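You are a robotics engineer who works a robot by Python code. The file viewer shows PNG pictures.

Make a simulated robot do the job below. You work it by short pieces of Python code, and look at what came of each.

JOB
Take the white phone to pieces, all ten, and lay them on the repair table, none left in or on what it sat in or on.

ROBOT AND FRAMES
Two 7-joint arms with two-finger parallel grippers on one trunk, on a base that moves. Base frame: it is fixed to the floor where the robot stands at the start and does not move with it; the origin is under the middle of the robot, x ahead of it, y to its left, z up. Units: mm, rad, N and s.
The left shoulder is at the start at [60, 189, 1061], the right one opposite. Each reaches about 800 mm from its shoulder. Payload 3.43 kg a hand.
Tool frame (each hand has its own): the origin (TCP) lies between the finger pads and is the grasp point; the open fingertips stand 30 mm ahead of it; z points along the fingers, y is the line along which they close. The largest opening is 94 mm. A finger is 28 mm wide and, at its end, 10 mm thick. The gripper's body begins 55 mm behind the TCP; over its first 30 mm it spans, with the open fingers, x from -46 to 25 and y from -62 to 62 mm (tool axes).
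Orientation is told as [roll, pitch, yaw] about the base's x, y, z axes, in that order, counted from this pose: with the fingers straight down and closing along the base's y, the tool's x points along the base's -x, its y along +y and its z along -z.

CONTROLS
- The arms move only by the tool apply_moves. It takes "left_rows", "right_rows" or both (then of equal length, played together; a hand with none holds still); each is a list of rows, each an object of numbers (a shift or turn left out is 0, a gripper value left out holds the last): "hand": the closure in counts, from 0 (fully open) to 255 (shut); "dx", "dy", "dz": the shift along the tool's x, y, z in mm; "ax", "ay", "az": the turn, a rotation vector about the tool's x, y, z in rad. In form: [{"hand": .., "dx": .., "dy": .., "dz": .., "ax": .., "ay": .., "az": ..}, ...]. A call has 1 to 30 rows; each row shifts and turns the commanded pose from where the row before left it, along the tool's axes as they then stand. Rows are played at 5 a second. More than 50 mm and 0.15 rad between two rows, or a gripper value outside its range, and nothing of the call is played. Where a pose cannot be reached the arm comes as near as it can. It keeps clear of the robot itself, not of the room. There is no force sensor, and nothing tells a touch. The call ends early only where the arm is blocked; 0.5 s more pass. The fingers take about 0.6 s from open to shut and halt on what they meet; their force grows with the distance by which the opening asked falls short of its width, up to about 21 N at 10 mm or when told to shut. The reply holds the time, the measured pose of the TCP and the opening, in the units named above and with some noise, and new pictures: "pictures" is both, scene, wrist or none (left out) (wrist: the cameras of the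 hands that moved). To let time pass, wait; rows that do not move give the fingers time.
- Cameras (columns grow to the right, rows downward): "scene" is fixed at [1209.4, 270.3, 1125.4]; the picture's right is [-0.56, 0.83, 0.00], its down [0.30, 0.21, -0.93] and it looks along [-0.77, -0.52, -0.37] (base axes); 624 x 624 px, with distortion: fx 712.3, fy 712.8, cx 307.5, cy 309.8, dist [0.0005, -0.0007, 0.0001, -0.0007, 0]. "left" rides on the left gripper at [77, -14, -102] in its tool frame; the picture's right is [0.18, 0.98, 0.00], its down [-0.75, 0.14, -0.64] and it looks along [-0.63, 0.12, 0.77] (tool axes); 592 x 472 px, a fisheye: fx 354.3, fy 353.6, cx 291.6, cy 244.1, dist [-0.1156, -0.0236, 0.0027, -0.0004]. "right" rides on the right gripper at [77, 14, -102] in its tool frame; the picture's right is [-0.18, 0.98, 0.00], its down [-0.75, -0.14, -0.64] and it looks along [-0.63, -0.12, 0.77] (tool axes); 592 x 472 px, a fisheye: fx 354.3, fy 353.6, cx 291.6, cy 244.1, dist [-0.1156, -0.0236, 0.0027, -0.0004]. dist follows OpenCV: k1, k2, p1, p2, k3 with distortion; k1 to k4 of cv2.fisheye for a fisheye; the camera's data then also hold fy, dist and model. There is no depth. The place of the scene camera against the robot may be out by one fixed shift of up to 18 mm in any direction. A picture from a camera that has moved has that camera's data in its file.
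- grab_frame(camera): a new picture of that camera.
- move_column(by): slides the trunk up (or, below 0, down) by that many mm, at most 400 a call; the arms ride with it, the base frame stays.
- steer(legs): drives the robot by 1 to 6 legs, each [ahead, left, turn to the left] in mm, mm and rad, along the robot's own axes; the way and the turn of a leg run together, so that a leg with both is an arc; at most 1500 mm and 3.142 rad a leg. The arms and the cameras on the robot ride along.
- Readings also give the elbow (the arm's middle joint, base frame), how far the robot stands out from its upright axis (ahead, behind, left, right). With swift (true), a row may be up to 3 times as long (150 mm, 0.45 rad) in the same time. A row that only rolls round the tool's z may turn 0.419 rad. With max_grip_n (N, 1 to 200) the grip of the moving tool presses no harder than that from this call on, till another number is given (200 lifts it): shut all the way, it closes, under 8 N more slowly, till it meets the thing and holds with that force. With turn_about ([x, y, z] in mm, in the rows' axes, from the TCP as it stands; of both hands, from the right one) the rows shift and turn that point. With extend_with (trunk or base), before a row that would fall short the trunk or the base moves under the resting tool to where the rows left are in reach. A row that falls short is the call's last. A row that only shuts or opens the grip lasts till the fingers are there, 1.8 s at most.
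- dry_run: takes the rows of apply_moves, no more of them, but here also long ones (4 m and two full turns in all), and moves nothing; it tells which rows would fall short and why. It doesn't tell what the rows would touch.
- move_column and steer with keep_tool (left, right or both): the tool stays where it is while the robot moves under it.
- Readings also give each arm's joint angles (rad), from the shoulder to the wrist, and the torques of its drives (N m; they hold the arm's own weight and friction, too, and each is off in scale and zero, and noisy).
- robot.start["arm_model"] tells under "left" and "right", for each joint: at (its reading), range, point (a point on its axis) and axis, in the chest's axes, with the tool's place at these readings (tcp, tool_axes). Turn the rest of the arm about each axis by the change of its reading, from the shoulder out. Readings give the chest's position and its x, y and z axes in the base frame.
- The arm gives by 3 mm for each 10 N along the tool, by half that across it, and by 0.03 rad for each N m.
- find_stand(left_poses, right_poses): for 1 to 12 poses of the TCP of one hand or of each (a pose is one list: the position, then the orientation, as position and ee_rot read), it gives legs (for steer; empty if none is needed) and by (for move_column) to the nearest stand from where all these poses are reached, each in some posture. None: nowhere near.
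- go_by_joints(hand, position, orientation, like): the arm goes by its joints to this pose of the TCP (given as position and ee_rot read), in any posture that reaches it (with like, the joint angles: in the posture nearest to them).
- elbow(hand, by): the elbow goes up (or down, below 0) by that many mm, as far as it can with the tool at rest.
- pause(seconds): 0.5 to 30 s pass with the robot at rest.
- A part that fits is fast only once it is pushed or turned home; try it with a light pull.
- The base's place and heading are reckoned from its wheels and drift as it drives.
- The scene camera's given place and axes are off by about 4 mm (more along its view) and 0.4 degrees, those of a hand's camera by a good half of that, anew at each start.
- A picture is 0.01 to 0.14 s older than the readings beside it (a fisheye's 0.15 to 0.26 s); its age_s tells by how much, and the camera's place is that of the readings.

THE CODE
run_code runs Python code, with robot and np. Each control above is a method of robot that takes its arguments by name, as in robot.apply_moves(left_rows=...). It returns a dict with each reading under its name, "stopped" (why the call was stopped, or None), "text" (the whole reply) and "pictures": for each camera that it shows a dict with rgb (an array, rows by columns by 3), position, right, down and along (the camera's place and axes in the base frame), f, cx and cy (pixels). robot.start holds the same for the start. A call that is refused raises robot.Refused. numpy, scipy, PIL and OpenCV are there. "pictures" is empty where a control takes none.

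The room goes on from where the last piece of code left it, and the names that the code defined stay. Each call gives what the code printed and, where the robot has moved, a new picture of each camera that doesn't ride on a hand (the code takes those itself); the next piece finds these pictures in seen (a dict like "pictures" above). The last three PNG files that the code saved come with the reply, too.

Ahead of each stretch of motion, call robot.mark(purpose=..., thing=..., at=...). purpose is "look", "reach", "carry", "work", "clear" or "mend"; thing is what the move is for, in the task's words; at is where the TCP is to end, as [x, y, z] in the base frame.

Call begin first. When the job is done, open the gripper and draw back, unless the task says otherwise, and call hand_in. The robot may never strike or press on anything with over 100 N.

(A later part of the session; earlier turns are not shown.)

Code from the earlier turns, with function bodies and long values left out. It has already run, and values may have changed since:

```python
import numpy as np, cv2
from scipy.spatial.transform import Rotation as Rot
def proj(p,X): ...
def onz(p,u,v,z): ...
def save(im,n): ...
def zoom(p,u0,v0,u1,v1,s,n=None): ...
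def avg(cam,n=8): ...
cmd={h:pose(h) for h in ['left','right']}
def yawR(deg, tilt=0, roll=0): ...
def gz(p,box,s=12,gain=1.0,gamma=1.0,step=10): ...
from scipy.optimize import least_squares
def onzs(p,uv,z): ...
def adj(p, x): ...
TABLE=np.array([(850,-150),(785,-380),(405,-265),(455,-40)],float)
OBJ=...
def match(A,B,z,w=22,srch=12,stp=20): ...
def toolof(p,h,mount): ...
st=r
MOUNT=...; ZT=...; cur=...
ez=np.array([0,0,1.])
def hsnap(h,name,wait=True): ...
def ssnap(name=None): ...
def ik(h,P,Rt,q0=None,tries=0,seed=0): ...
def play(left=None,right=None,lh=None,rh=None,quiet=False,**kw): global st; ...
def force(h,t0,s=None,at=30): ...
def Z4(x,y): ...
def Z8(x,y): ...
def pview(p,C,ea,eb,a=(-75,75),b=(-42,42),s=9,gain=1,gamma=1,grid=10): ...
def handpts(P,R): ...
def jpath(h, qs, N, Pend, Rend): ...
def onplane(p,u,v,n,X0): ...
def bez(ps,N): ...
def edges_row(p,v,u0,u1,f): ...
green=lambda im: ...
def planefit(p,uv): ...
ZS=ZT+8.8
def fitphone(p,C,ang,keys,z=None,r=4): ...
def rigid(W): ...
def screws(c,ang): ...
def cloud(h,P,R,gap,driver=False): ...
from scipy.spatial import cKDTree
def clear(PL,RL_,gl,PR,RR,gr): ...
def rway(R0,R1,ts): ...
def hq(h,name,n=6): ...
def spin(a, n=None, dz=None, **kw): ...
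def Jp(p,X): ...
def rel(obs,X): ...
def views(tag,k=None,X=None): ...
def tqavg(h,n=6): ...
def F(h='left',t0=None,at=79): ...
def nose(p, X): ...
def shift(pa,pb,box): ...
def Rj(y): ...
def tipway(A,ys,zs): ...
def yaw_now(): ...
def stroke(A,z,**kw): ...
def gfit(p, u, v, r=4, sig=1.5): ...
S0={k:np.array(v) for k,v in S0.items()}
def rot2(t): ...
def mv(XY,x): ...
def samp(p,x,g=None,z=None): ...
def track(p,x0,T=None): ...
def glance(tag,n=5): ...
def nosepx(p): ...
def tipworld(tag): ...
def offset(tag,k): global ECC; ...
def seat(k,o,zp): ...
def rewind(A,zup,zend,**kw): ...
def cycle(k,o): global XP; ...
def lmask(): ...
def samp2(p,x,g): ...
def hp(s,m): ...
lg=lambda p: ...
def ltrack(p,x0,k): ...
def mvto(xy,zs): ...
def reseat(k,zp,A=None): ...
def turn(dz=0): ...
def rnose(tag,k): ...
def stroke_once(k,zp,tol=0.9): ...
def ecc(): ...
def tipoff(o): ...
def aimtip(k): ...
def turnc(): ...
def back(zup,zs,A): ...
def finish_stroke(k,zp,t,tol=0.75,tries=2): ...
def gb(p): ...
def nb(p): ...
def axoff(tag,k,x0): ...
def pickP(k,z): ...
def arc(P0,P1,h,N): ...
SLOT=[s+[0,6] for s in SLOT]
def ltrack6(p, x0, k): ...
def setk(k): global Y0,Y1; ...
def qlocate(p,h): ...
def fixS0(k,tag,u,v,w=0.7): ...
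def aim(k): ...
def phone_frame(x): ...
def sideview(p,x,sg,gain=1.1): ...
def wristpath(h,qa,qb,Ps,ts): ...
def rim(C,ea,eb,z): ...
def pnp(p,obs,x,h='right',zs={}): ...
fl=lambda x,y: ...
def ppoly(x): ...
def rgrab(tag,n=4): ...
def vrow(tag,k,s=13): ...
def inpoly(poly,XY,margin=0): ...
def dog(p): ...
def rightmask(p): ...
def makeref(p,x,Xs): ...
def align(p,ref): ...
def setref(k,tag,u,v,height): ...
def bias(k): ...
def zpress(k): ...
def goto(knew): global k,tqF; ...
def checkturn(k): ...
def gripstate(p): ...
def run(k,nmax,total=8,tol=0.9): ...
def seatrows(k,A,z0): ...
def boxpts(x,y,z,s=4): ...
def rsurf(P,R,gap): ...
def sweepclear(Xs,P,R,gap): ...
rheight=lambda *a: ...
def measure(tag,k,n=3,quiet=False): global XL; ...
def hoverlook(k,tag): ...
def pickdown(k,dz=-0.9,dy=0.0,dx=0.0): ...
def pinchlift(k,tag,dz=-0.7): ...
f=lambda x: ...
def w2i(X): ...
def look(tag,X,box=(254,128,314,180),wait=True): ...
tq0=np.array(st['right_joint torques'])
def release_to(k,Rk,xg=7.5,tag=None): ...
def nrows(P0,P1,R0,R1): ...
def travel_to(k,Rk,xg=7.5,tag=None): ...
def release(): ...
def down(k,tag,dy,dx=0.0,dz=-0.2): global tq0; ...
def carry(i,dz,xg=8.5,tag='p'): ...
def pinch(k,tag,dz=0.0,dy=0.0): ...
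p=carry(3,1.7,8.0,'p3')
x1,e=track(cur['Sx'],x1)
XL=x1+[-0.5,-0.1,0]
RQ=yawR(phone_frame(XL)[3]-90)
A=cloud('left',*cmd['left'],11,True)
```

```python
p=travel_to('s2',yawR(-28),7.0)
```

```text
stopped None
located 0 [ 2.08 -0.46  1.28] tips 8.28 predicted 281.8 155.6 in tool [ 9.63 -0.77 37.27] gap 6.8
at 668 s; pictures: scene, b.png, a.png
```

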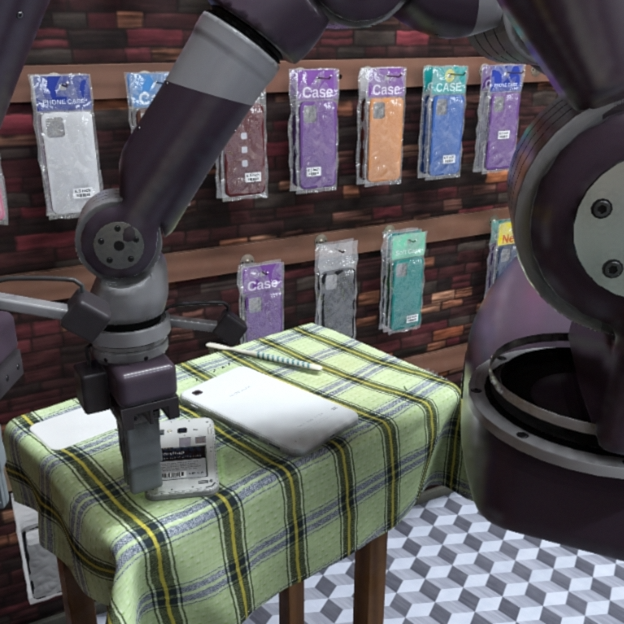

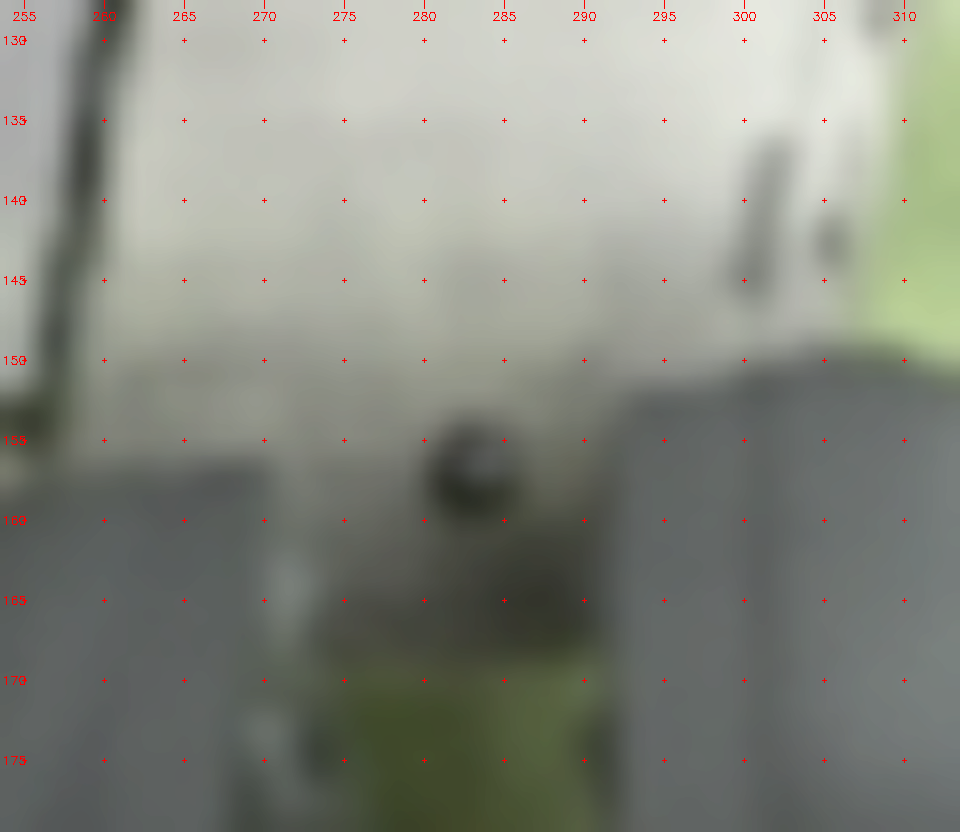

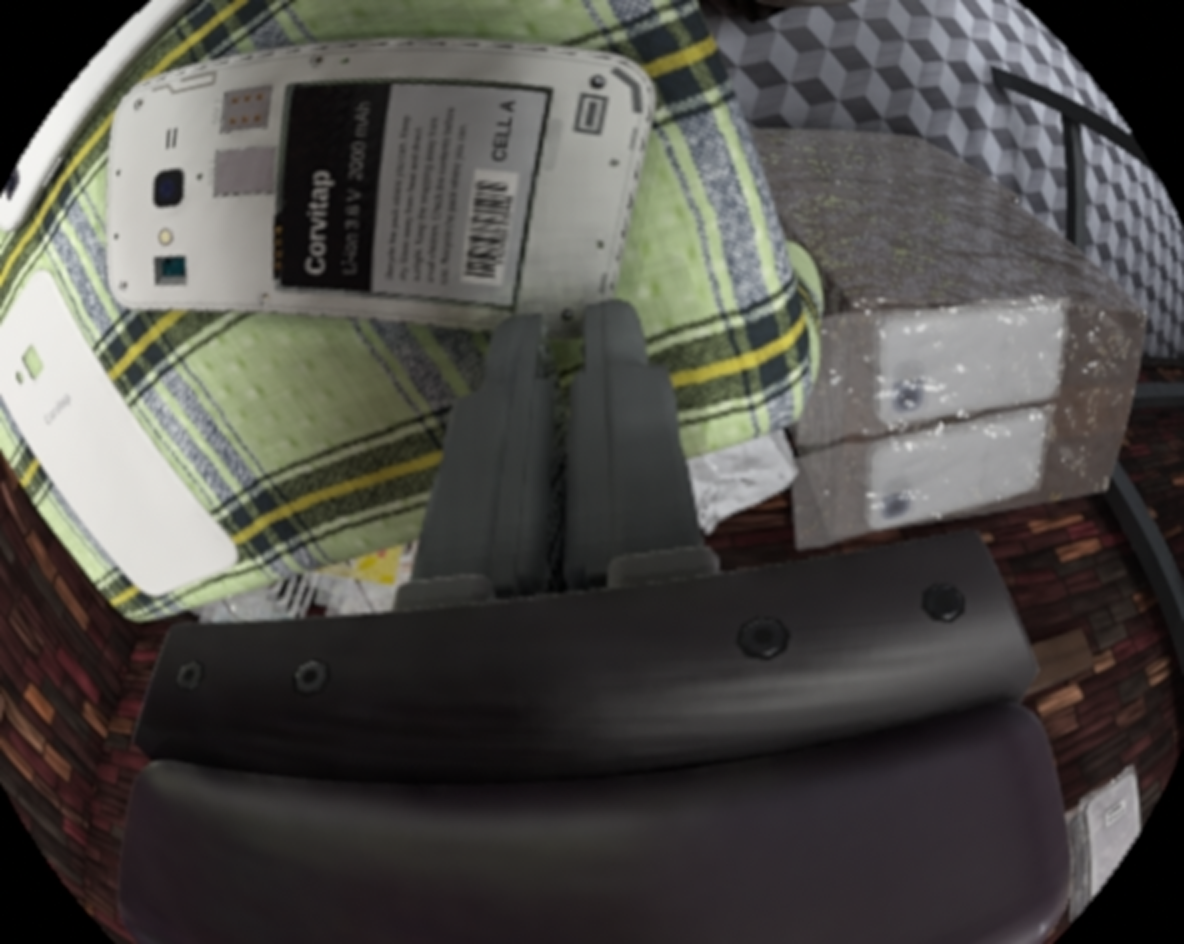

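```python
def plocate(p,h,refs=('l4',),x=None):
    global TABLE,OBJ,ZT
    C,ea,eb,hd=phone_frame(XL if x is None else x); sv=(TABLE,OBJ,ZT)
    TABLE=np.array([(C+sa*66*ea+sb*33*eb)[:2] for sa,sb in((1,1),(1,-1),(-1,-1),(-1,1))]); OBJ={}; ZT=ZS
    try:
        q=p
        for it in range(2):
            Xs=[];uv=[]
            for n in refs:
                m=match(q,cur[n],ZS,w=12,srch=8,stp=6)
                if len(m): Xs.append(onzs(cur[n],m[:,2:],ZS)); uv.append(m[:,:2])
            Xs=np.concatenate(Xs); uv=np.concatenate(uv)
            def f(x):
                e=(proj(adj(p,x),Xs)-uv).ravel()/0.4
                return np.r_[np.sign(e)*np.sqrt(2*(np.sqrt(1+e*e)-1))*0.5,x[:3]/1.5,x[3:]/0.003]
            s=least_squares(f,np.zeros(6),x_scale=[1,1,1,.003,.003,.003]); q=adj(p,s.x)
        q['nloc']=len(uv); P,Rt=toolof(q,h,MOUNT[h])
        print('plocated',len(uv),'res',np.median(np.abs(proj(q,Xs)-uv)).round(2),'-cmd',(P-cmd[h][0]).round(2),Rot.from_matrix(Rt@cmd[h][1].T).as_rotvec().round(4),'tips',(P[2]-30-ZS).round(2))
    finally: TABLE,OBJ,ZT=sv
    return q
q=plocate(cur['hs2'],'right'); cur['hs2']=q
Pr,Rr=toolof(q,'right',MOUNT['right']); print(Rr.T@(onz(q,283.2,157,ZS+1.3)-Pr))
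q=hq('right','hs2',16)
C,ea,eb,hd=phone_frame(XL)
save(pview(q,C,ea,eb,a=(25,72),b=(-38,38),s=14,gain=1.1,gamma=1.3,grid=5),'a.png')
save(gz(q,(240,35,320,115),12,1.1,1.2,10),'b.png')
```

```text
plocated 395 res 0.12 -cmd [ 0.72 -0.25  1.91] [ 0.0067 -0.0045  0.0008] tips 8.91
[ 8.68739688 -0.33348011 37.59710792]
at 668 s; pictures: a.png, b.png
```

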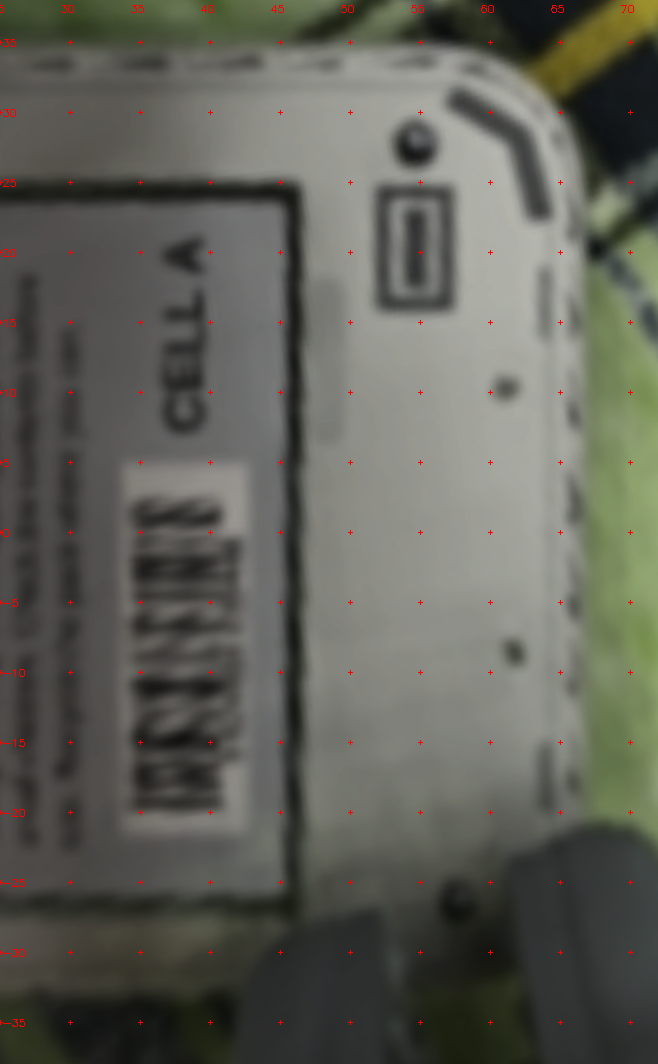

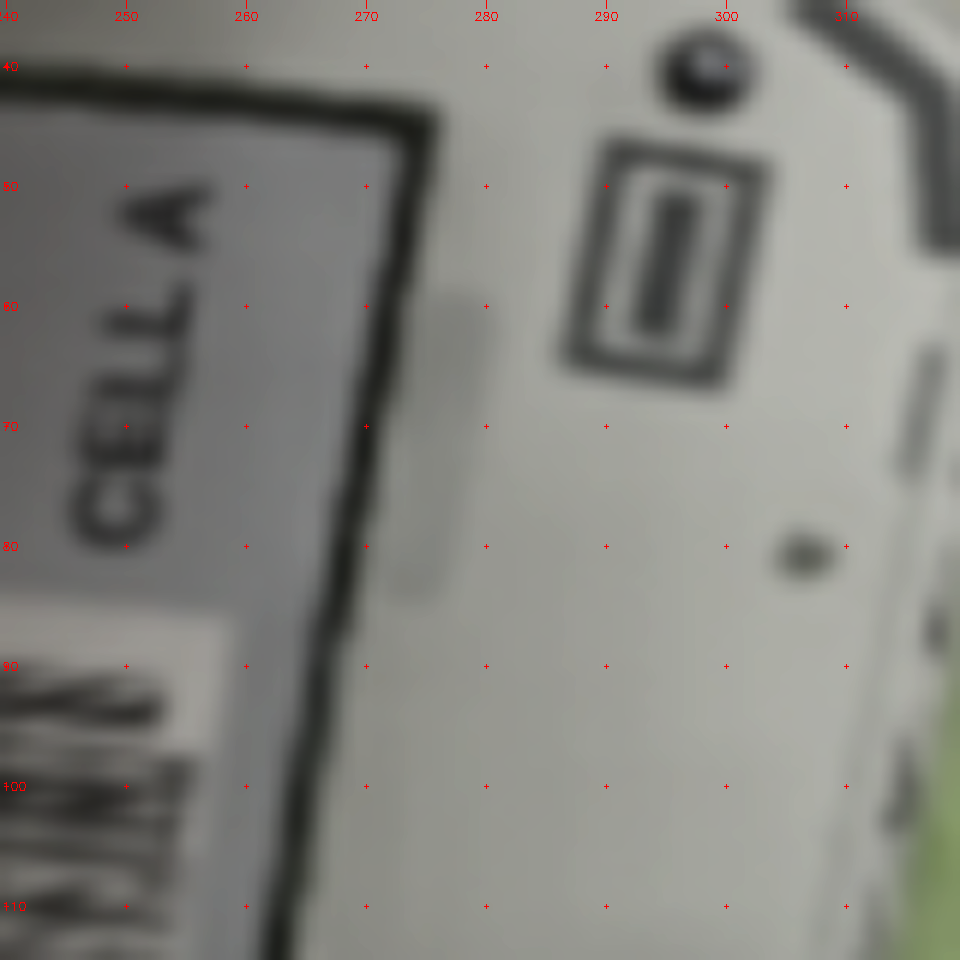

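```python
def look(tag,X,box=(254,128,314,180),wait=True,refs=('l4','hs2')):
    p=hsnap('right',tag,wait); hq('right',tag,8); cur[tag]=p=plocate(cur[tag],'right',refs); Pr,Rr=toolof(p,'right',MOUNT['right'])
    u,v=proj(p,X)
    print('predicted',round(u,1),round(v,1),'in tool',(Rr.T@(X-Pr)).round(2),'gap',st['right_finger_gap'])
    save(gz(p,box,16,1.5,1.0,5),'b.png'); save(zoom(p,0,0,592,472,2),'a.png'); return p
p=down('s2','d2',0.2,1.0,-0.5)
```

```text
plocated 801 res 0.09 -cmd [-0.34 -0.39  0.8 ] [ 0.0051 -0.0058  0.0011] tips 0.3
predicted 284.7 170.0 in tool [ 6.5   0.04 29.28] gap 6.8
[ 0.2 -0.3 -2.4]
at 670 s; pictures: scene, b.png, a.png
```

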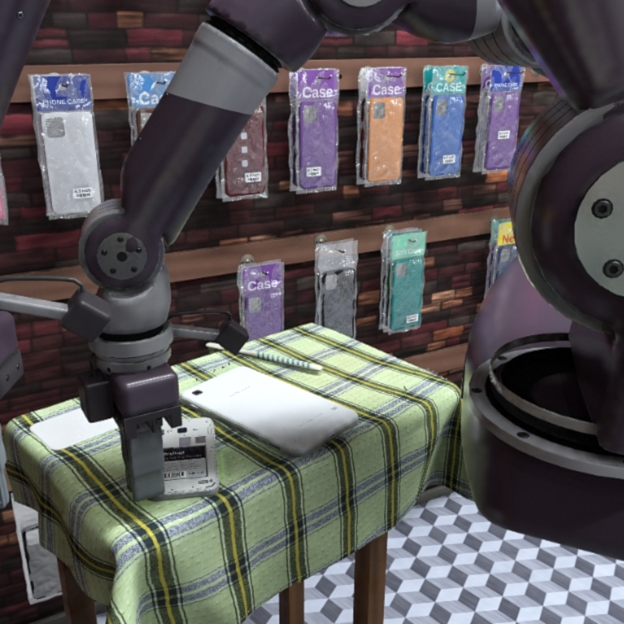

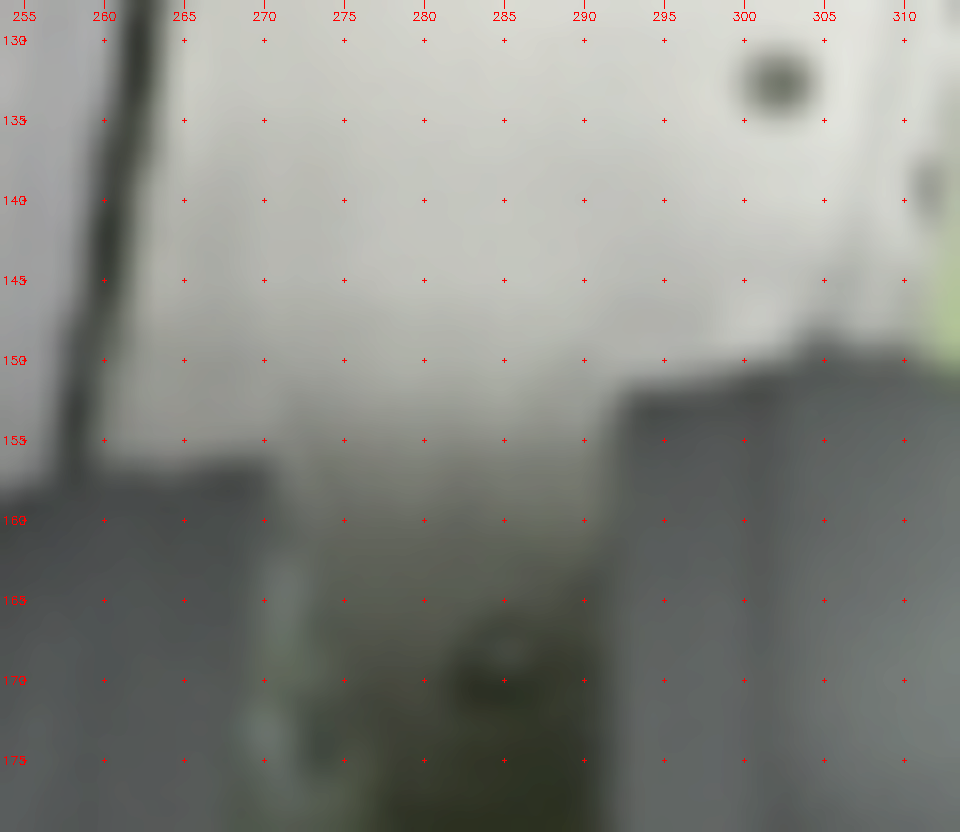

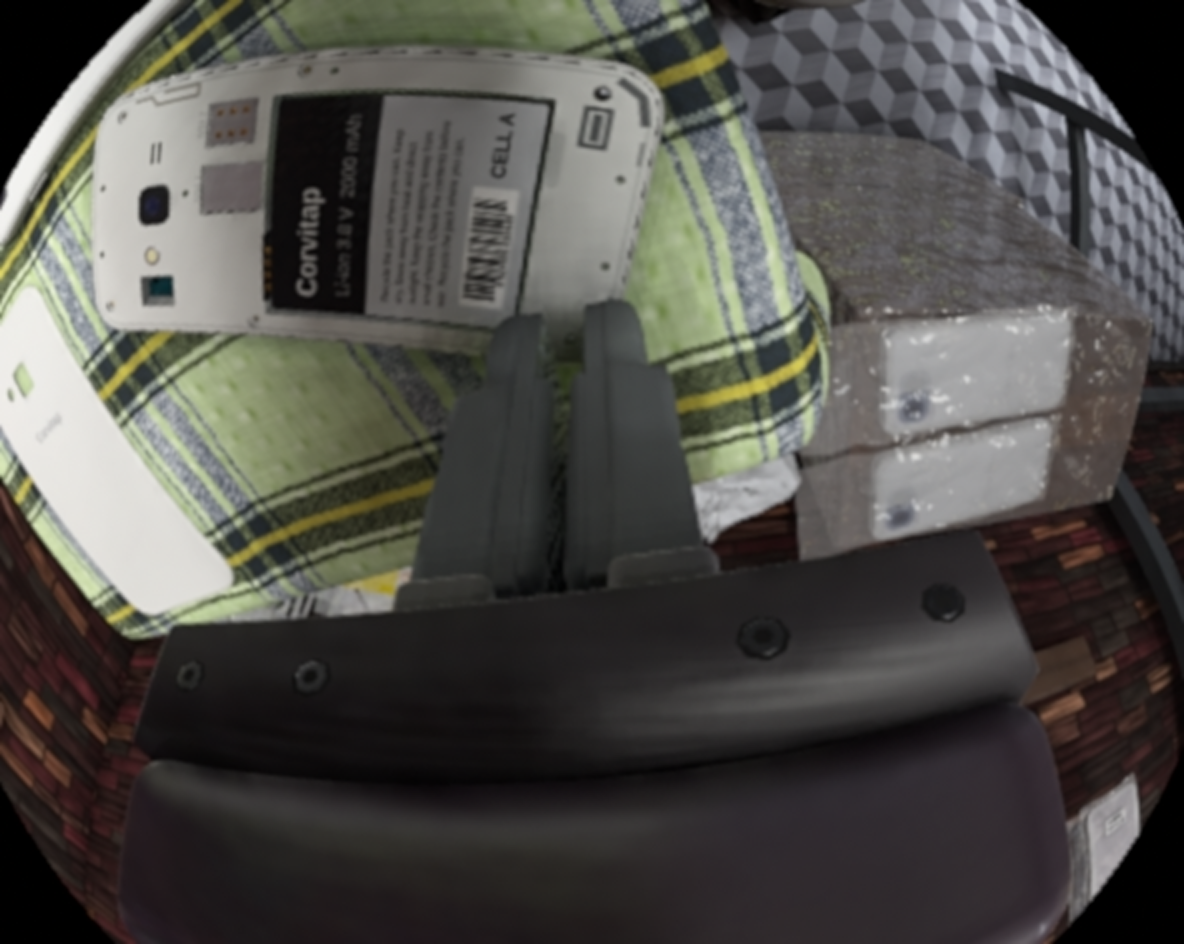

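```python
p=pinch('s2','l2',0.6,0.7)
```

```text
gap 1.6 [-0.5  0.6 -2.2]
plocated 805 res 0.24 -cmd [-0.31 -0.66 -5.  ] [ 0.0135  0.0084 -0.0138] tips 3.1
predicted 283.6 166.8 in tool [ 6.11 -0.58 33.18] gap 1.6
[0.2 0.1 0.5]
at 672 s; pictures: scene, b.png, a.png
```

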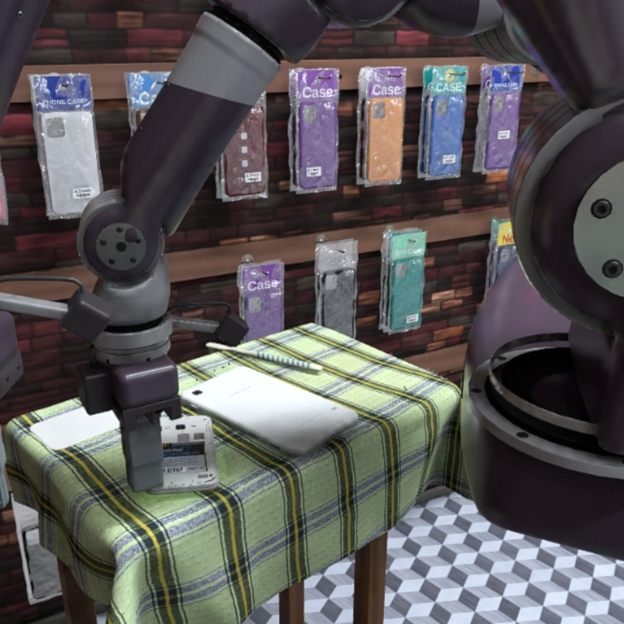

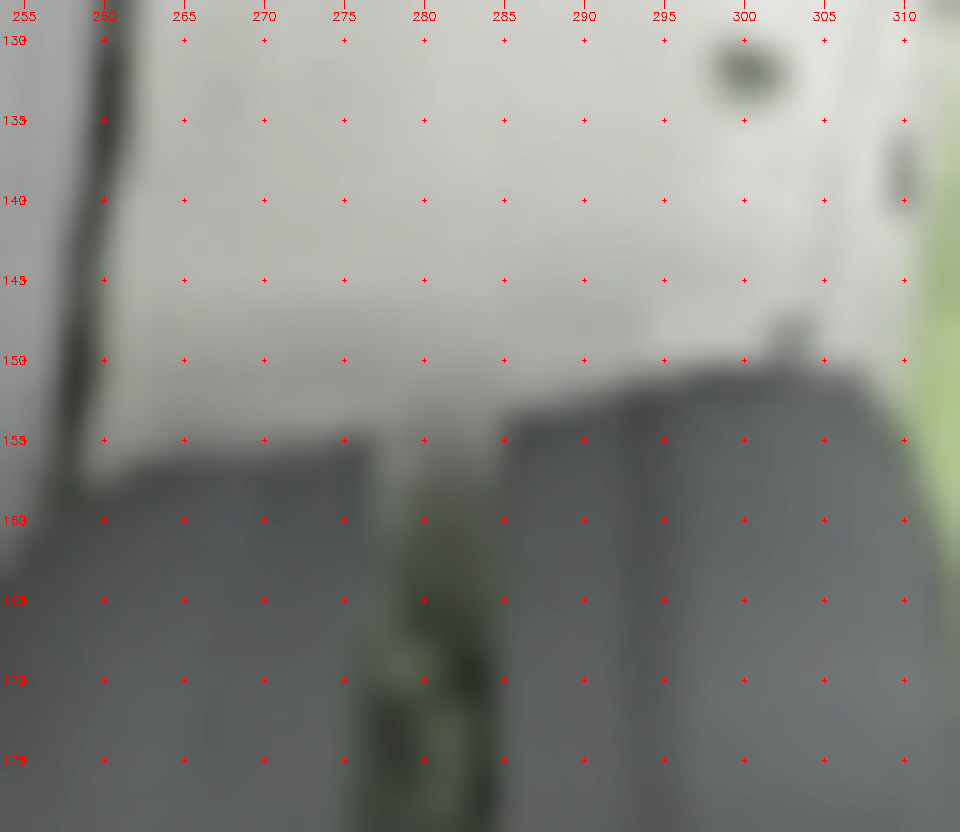

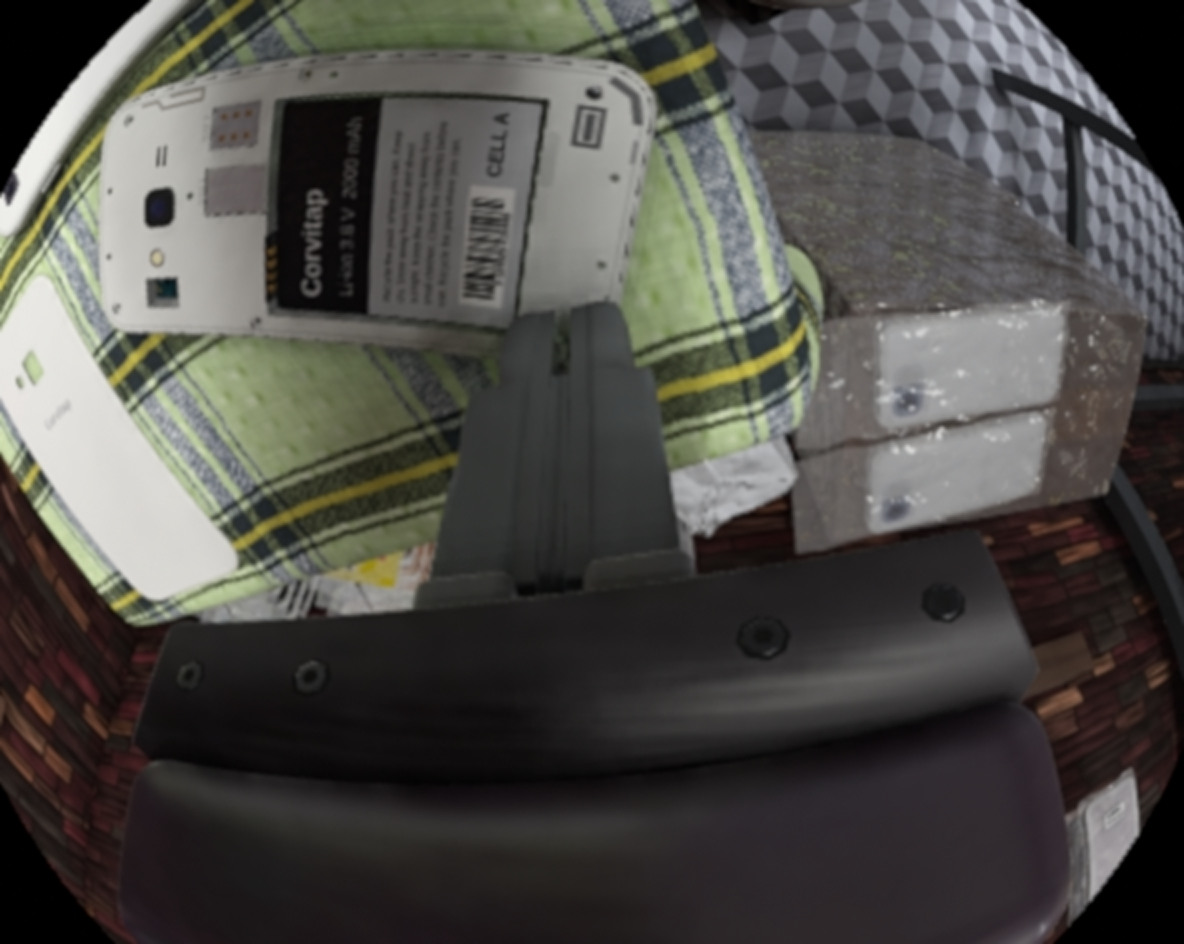

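```python
s=dict(cur['S']); s['rgb']=avg('scene',8)['rgb']; cur['Sl2']=s
a=gz(s,(120,400,235,515),8,1,1,10); b=gz(cur['Sx'],(120,400,235,515),8,1,1,10)
save(np.hstack([a,b]),'c.png')
p=hq('right','l2',16)
save(np.vstack([gz(p,(40,15,340,190),5,1.2,1.0,20),gz(cur['d2'],(40,15,340,190),5,1.2,1.0,20)]),'a.png')
p2=hsnap('left','Ll2',False); p2=hq('left','Ll2',8); save(zoom(p2,0,0,592,472,2),'b.png')
```

```text
at 672 s; pictures: c.png, a.png, b.png
```

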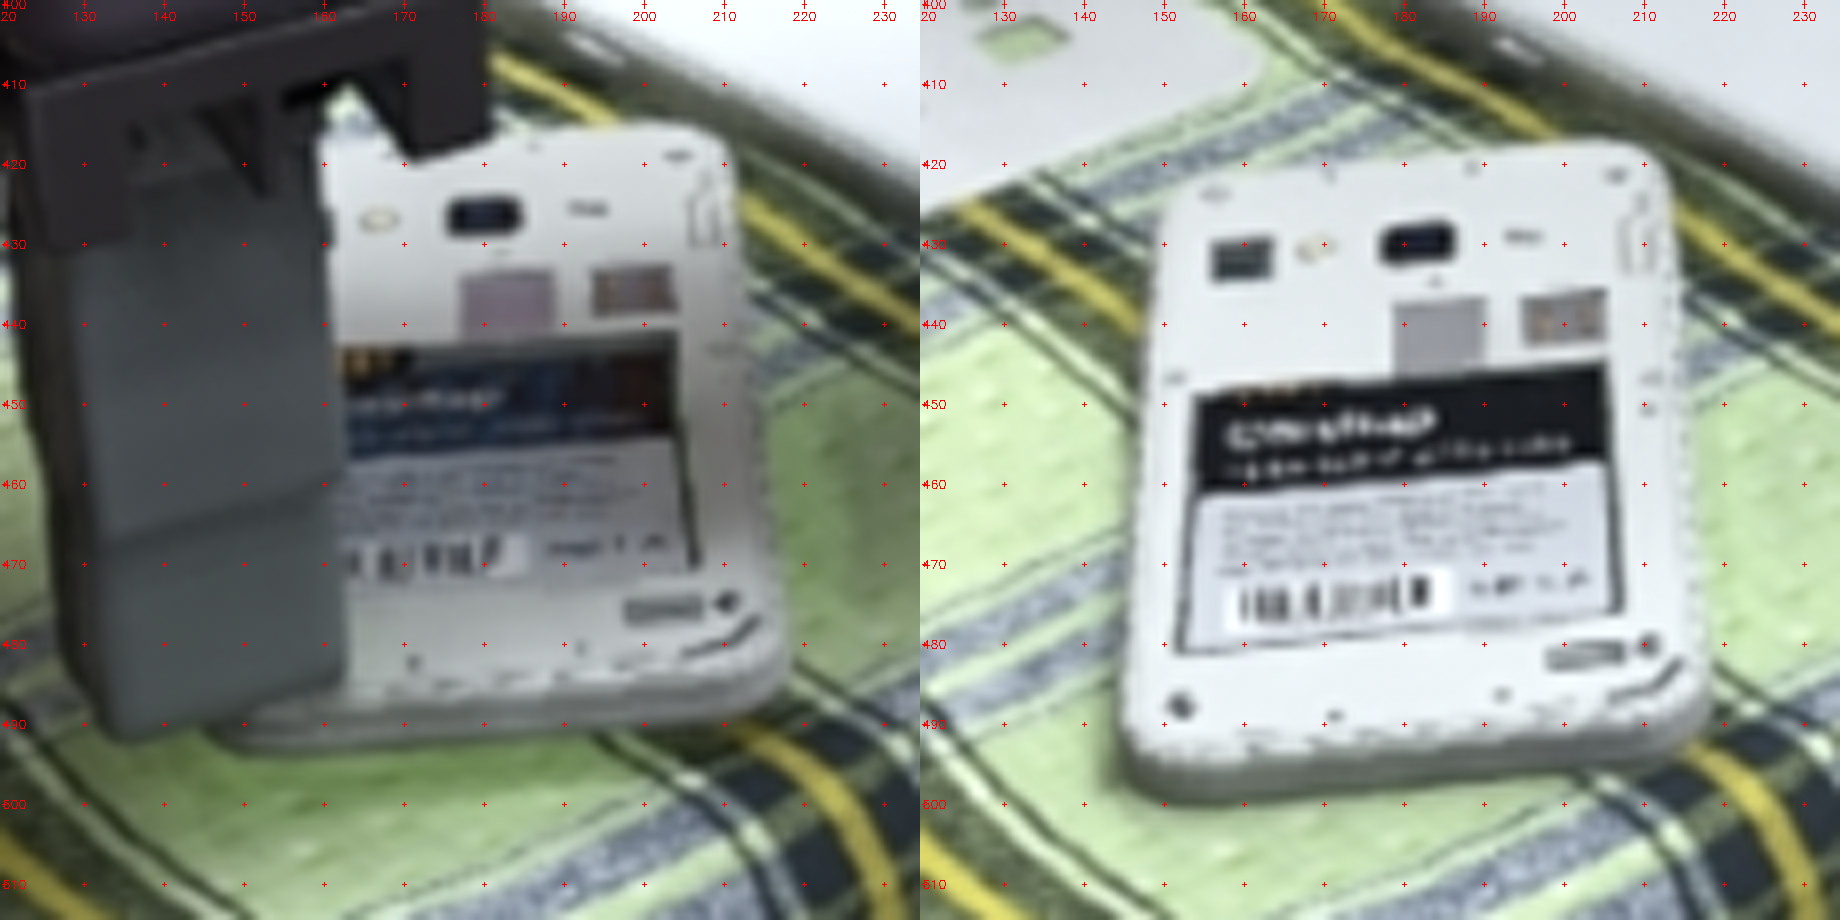

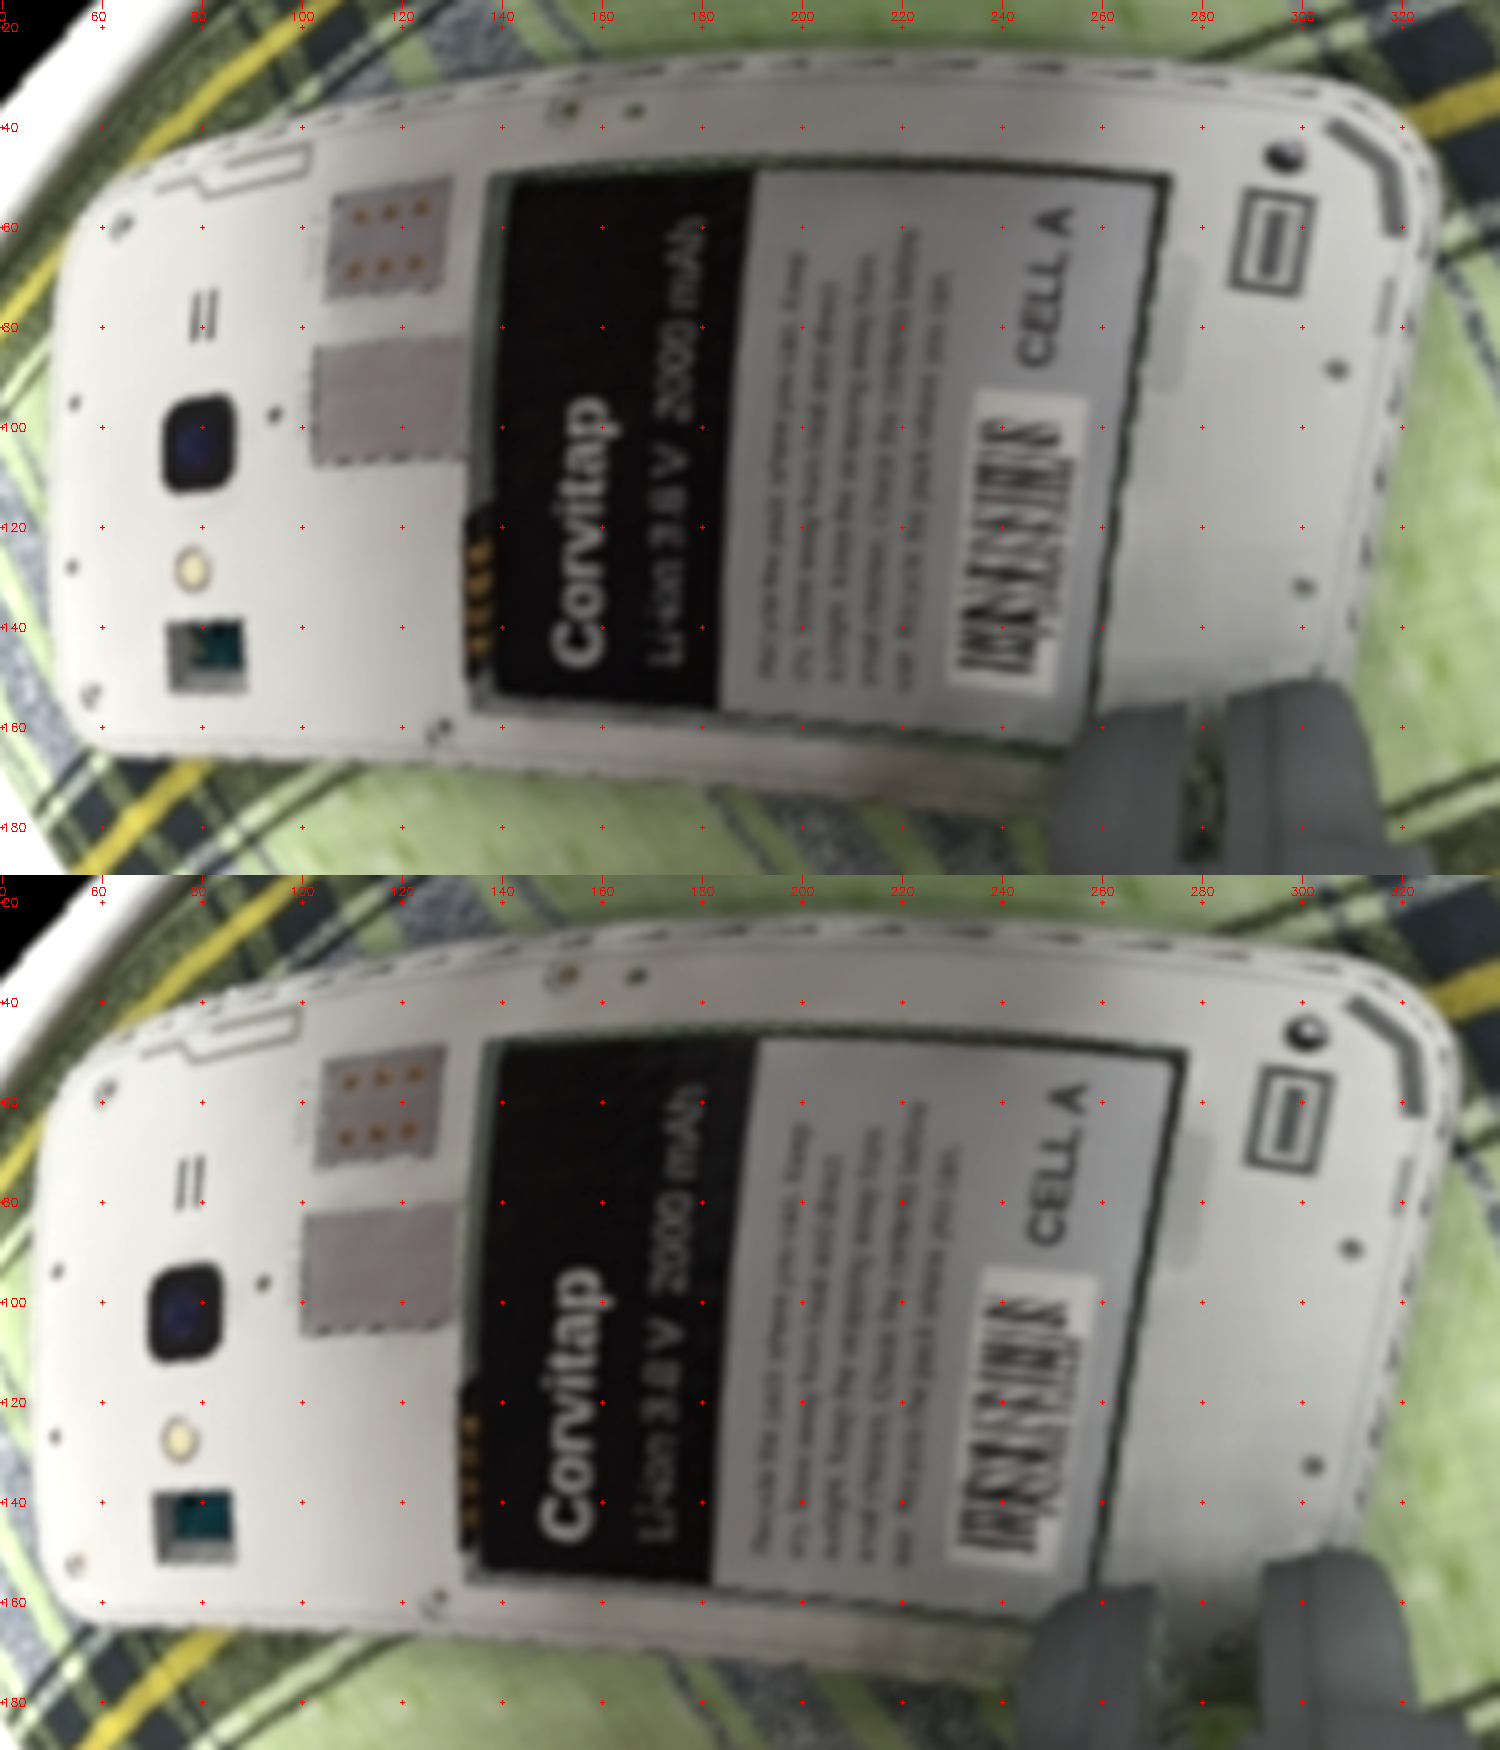

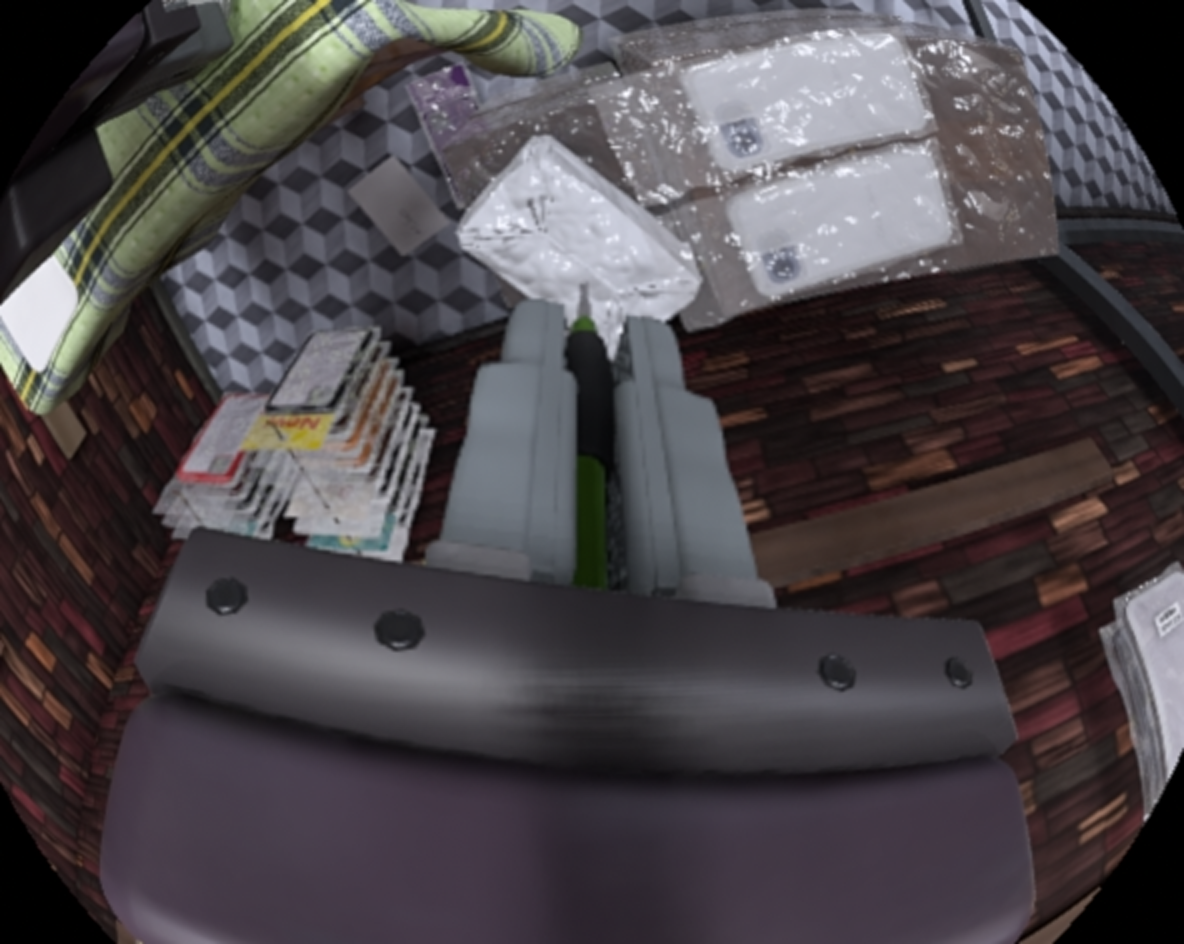

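```python
C,ea,eb,hd=phone_frame(XL)
def flow(pa,pb,pts,w=7,sr=12):
    ga=cv2.GaussianBlur(pa['rgb'].astype(np.float32).mean(2),(0,0),0.6); gb=cv2.GaussianBlur(pb['rgb'].astype(np.float32).mean(2),(0,0),0.6); out=[]
    for u,v in pts:
        T=cv2.getRectSubPix(ga,(2*w+1,2*w+1),(float(u),float(v))); I=cv2.getRectSubPix(gb,(2*(w+sr)+1,)*2,(float(u),float(v)))
        c=cv2.matchTemplate(I,T,cv2.TM_CCOEFF_NORMED); k=np.unravel_index(c.argmax(),c.shape)
        if min(k)==0 or max(k)==2*sr: out.append([np.nan,np.nan,0]); continue
        n=c[k[0]-1:k[0]+2,k[1]-1:k[1]+2]; g=np.array([n[2,1]-n[0,1],n[1,2]-n[1,0]])/2; hxy=(n[2,2]+n[0,0]-n[0,2]-n[2,0])/4
        H=np.array([[n[2,1]+n[0,1]-2*n[1,1],hxy],[hxy,n[1,2]+n[1,0]-2*n[1,1]]]); d=np.array(k)-sr-np.linalg.solve(H,g)
        out.append([u+d[1],v+d[0],c[k]])
    return np.array(out)
A=cur['d2']; B=dict(cur['l2'])
# hand camera pose of l2 from the cloth, against d2
tp=[(60,190),(100,180),(140,200),(170,215),(200,190),(190,230),(350,60),(345,30),(370,110),(360,200),(380,190),(120,240),(150,260),(200,240),(100,20),(130,15),(310,12),(40,110),(350,150)]
m=flow(A,B,tp,9,16); ok=m[:,2]>0.85; Xs=np.array([onz(A,u,v,ZT) for u,v in np.array(tp)[ok]])
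f=lambda y:np.r_[((proj(adj(B,y),Xs)-m[ok,:2])/0.3).ravel(),y[:3]/8,y[3:]/0.02]
s_=least_squares(f,np.zeros(6),x_scale=[1,1,1,.003,.003,.003],loss='soft_l1'); B=adj(B,s_.x); print(ok.sum(),np.abs(proj(B,Xs)-m[ok,:2]).max(1).round(1)); Pr,Rr=toolof(B,'right',MOUNT['right']); print('hand -cmd',(Pr-cmd['right'][0]).round(2),Rot.from_matrix(Rr@cmd['right'][1].T).as_rotvec().round(4))
cur['l2c']=B
def fitbody(pts,z,spts=None):
    m=flow(A,B,pts,6,8); ok=m[:,2]>0.8; Xs=np.array([onz(A,u,v,z) for u,v in np.array(pts)[ok]])
    tf=lambda y,X:(X-C)@Rot.from_rotvec(y[3]*ea+y[4]*eb+y[5]*ez).as_matrix().T+C+y[0]*ea+y[1]*eb+y[2]*ez
    def f(y):
        r=((proj(B,tf(y,Xs))-m[ok,:2])/0.25).ravel()
        if spts is not None: r=np.r_[r,((proj(cur['Sl2'],tf(y,XS))-ms[oks,:2])/0.25).ravel()]
        return r
    if spts is not None:
        ms=flow(cur['Sx'],cur['Sl2'],spts,4,9); oks=ms[:,2]>0.75; XS=np.array([onz(cur['Sx'],u,v,z) for u,v in np.array(spts)[oks]]); print('scene pts',oks.sum())
    s=least_squares(f,np.zeros(6),x_scale=[1,1,1,.01,.01,.01],loss='soft_l1'); print(ok.sum(),'res',np.median(np.abs(s.fun))*0.25,'shift a,b,z',s.x[:3].round(2),'rot deg',np.degrees(s.x[3:]).round(2))
    print('  rise at',{k:round(float(tf(s.x,np.r_[mv(S0[k],XL),ZS][None])[0,2]-ZS),1) for k in S0},'battery corners',[round(float(tf(s.x,(C+a*ea+b*eb)[None])[0,2]-ZS),1) for a,b in((-11,-28),(-11,24),(46,-28),(46,24))]); return s.x
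fr=[(61,58),(51,94),(51,127),(77,76),(92,96),(75,127),(115,54),(112,67),(166,35),(297,63),(310,89),(302,133),(318,46),(80,47),(101,82),(100,106),(55,152)]
bt=[(152,100),(152,115),(152,140),(178,60),(174,85),(172,110),(170,135),(253,60),(250,80),(238,97),(256,98),(231,149),(250,151),(200,65),(222,60),(200,145)]
yf=fitbody(fr,ZS,[(206.5,421.3),(188.5,420.5),(195,429),(169,430.5),(200,439),(184,440),(202.5,481.5),(192,486.3),(171.5,489),(212,485)])
yb=fitbody(bt,ZS-0.7,[(182,452.5),(197,455.5),(183,474),(198,472.5),(175,475)])
```

```text
17 [0.1 6.2 0.3 0.5 0.2 0.2 0.2 0.1 0.2 0.2 0.2 0.1 0.1 0.2 0.2 0.2 0.6]
hand -cmd [-0.23 -0.22  0.02] [ 0.0048 -0.0055  0.0004]
scene pts 10
16 res 0.13747490664208328 shift a,b,z [ 0.06 -0.97  4.96] rot deg [-1.73 -1.18  0.89]
  rise at {'s1': 5.2, 's2': 6.9, 's3': 4.0, 's4': 5.6, 's5': 3.0, 's6': 4.5} battery corners [5.6, 4.0, 6.7, 5.2]
scene pts 2
16 res 0.06610926407373086 shift a,b,z [ 0.12 -1.26  3.67] rot deg [-1.83 -2.6   1.56]
  rise at {'s1': 5.2, 's2': 7.1, 's3': 2.5, 's4': 4.0, 's5': 0.2, 's6': 1.8} battery corners [4.1, 2.4, 6.7, 5.0]
at 672 s; pictures: none, as the robot has not moved
```

```python
P0,R0=cmd['right']; piv=P0+R0@np.array([6.2,-0.5,0]); piv[2]=ZS+30+2.0
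def twpose(yaw,z=0): 
    R=yawR(yaw); return (piv+[0,0,z]-R@np.array([6.2,-0.5,0]),R)
robot.mark(purpose='mend',thing='screw',at=list(map(float,twpose(-14)[0])))
play(right=[twpose(-28,z) for z in (4.5,2.5,1,0)]+[twpose(y) for y in (-25,-20,-16,-14)],quiet=True)
p=hsnap('right','t2'); p=hq('right','t2',8); print(st['right_finger_gap'],force('right',tq0))
s=dict(cur['S']); s['rgb']=avg('scene',6)['rgb']; cur['St2']=s
save(np.hstack([gz(s,(120,400,235,515),8,1,1,10),gz(cur['Sx'],(120,400,235,515),8,1,1,10)]),'c.png'); save(zoom(p,0,0,592,472,2),'a.png')
```

```text
1.6 [-0.1 -0.1  0.4]
at 674 s; pictures: scene, c.png, a.png
```

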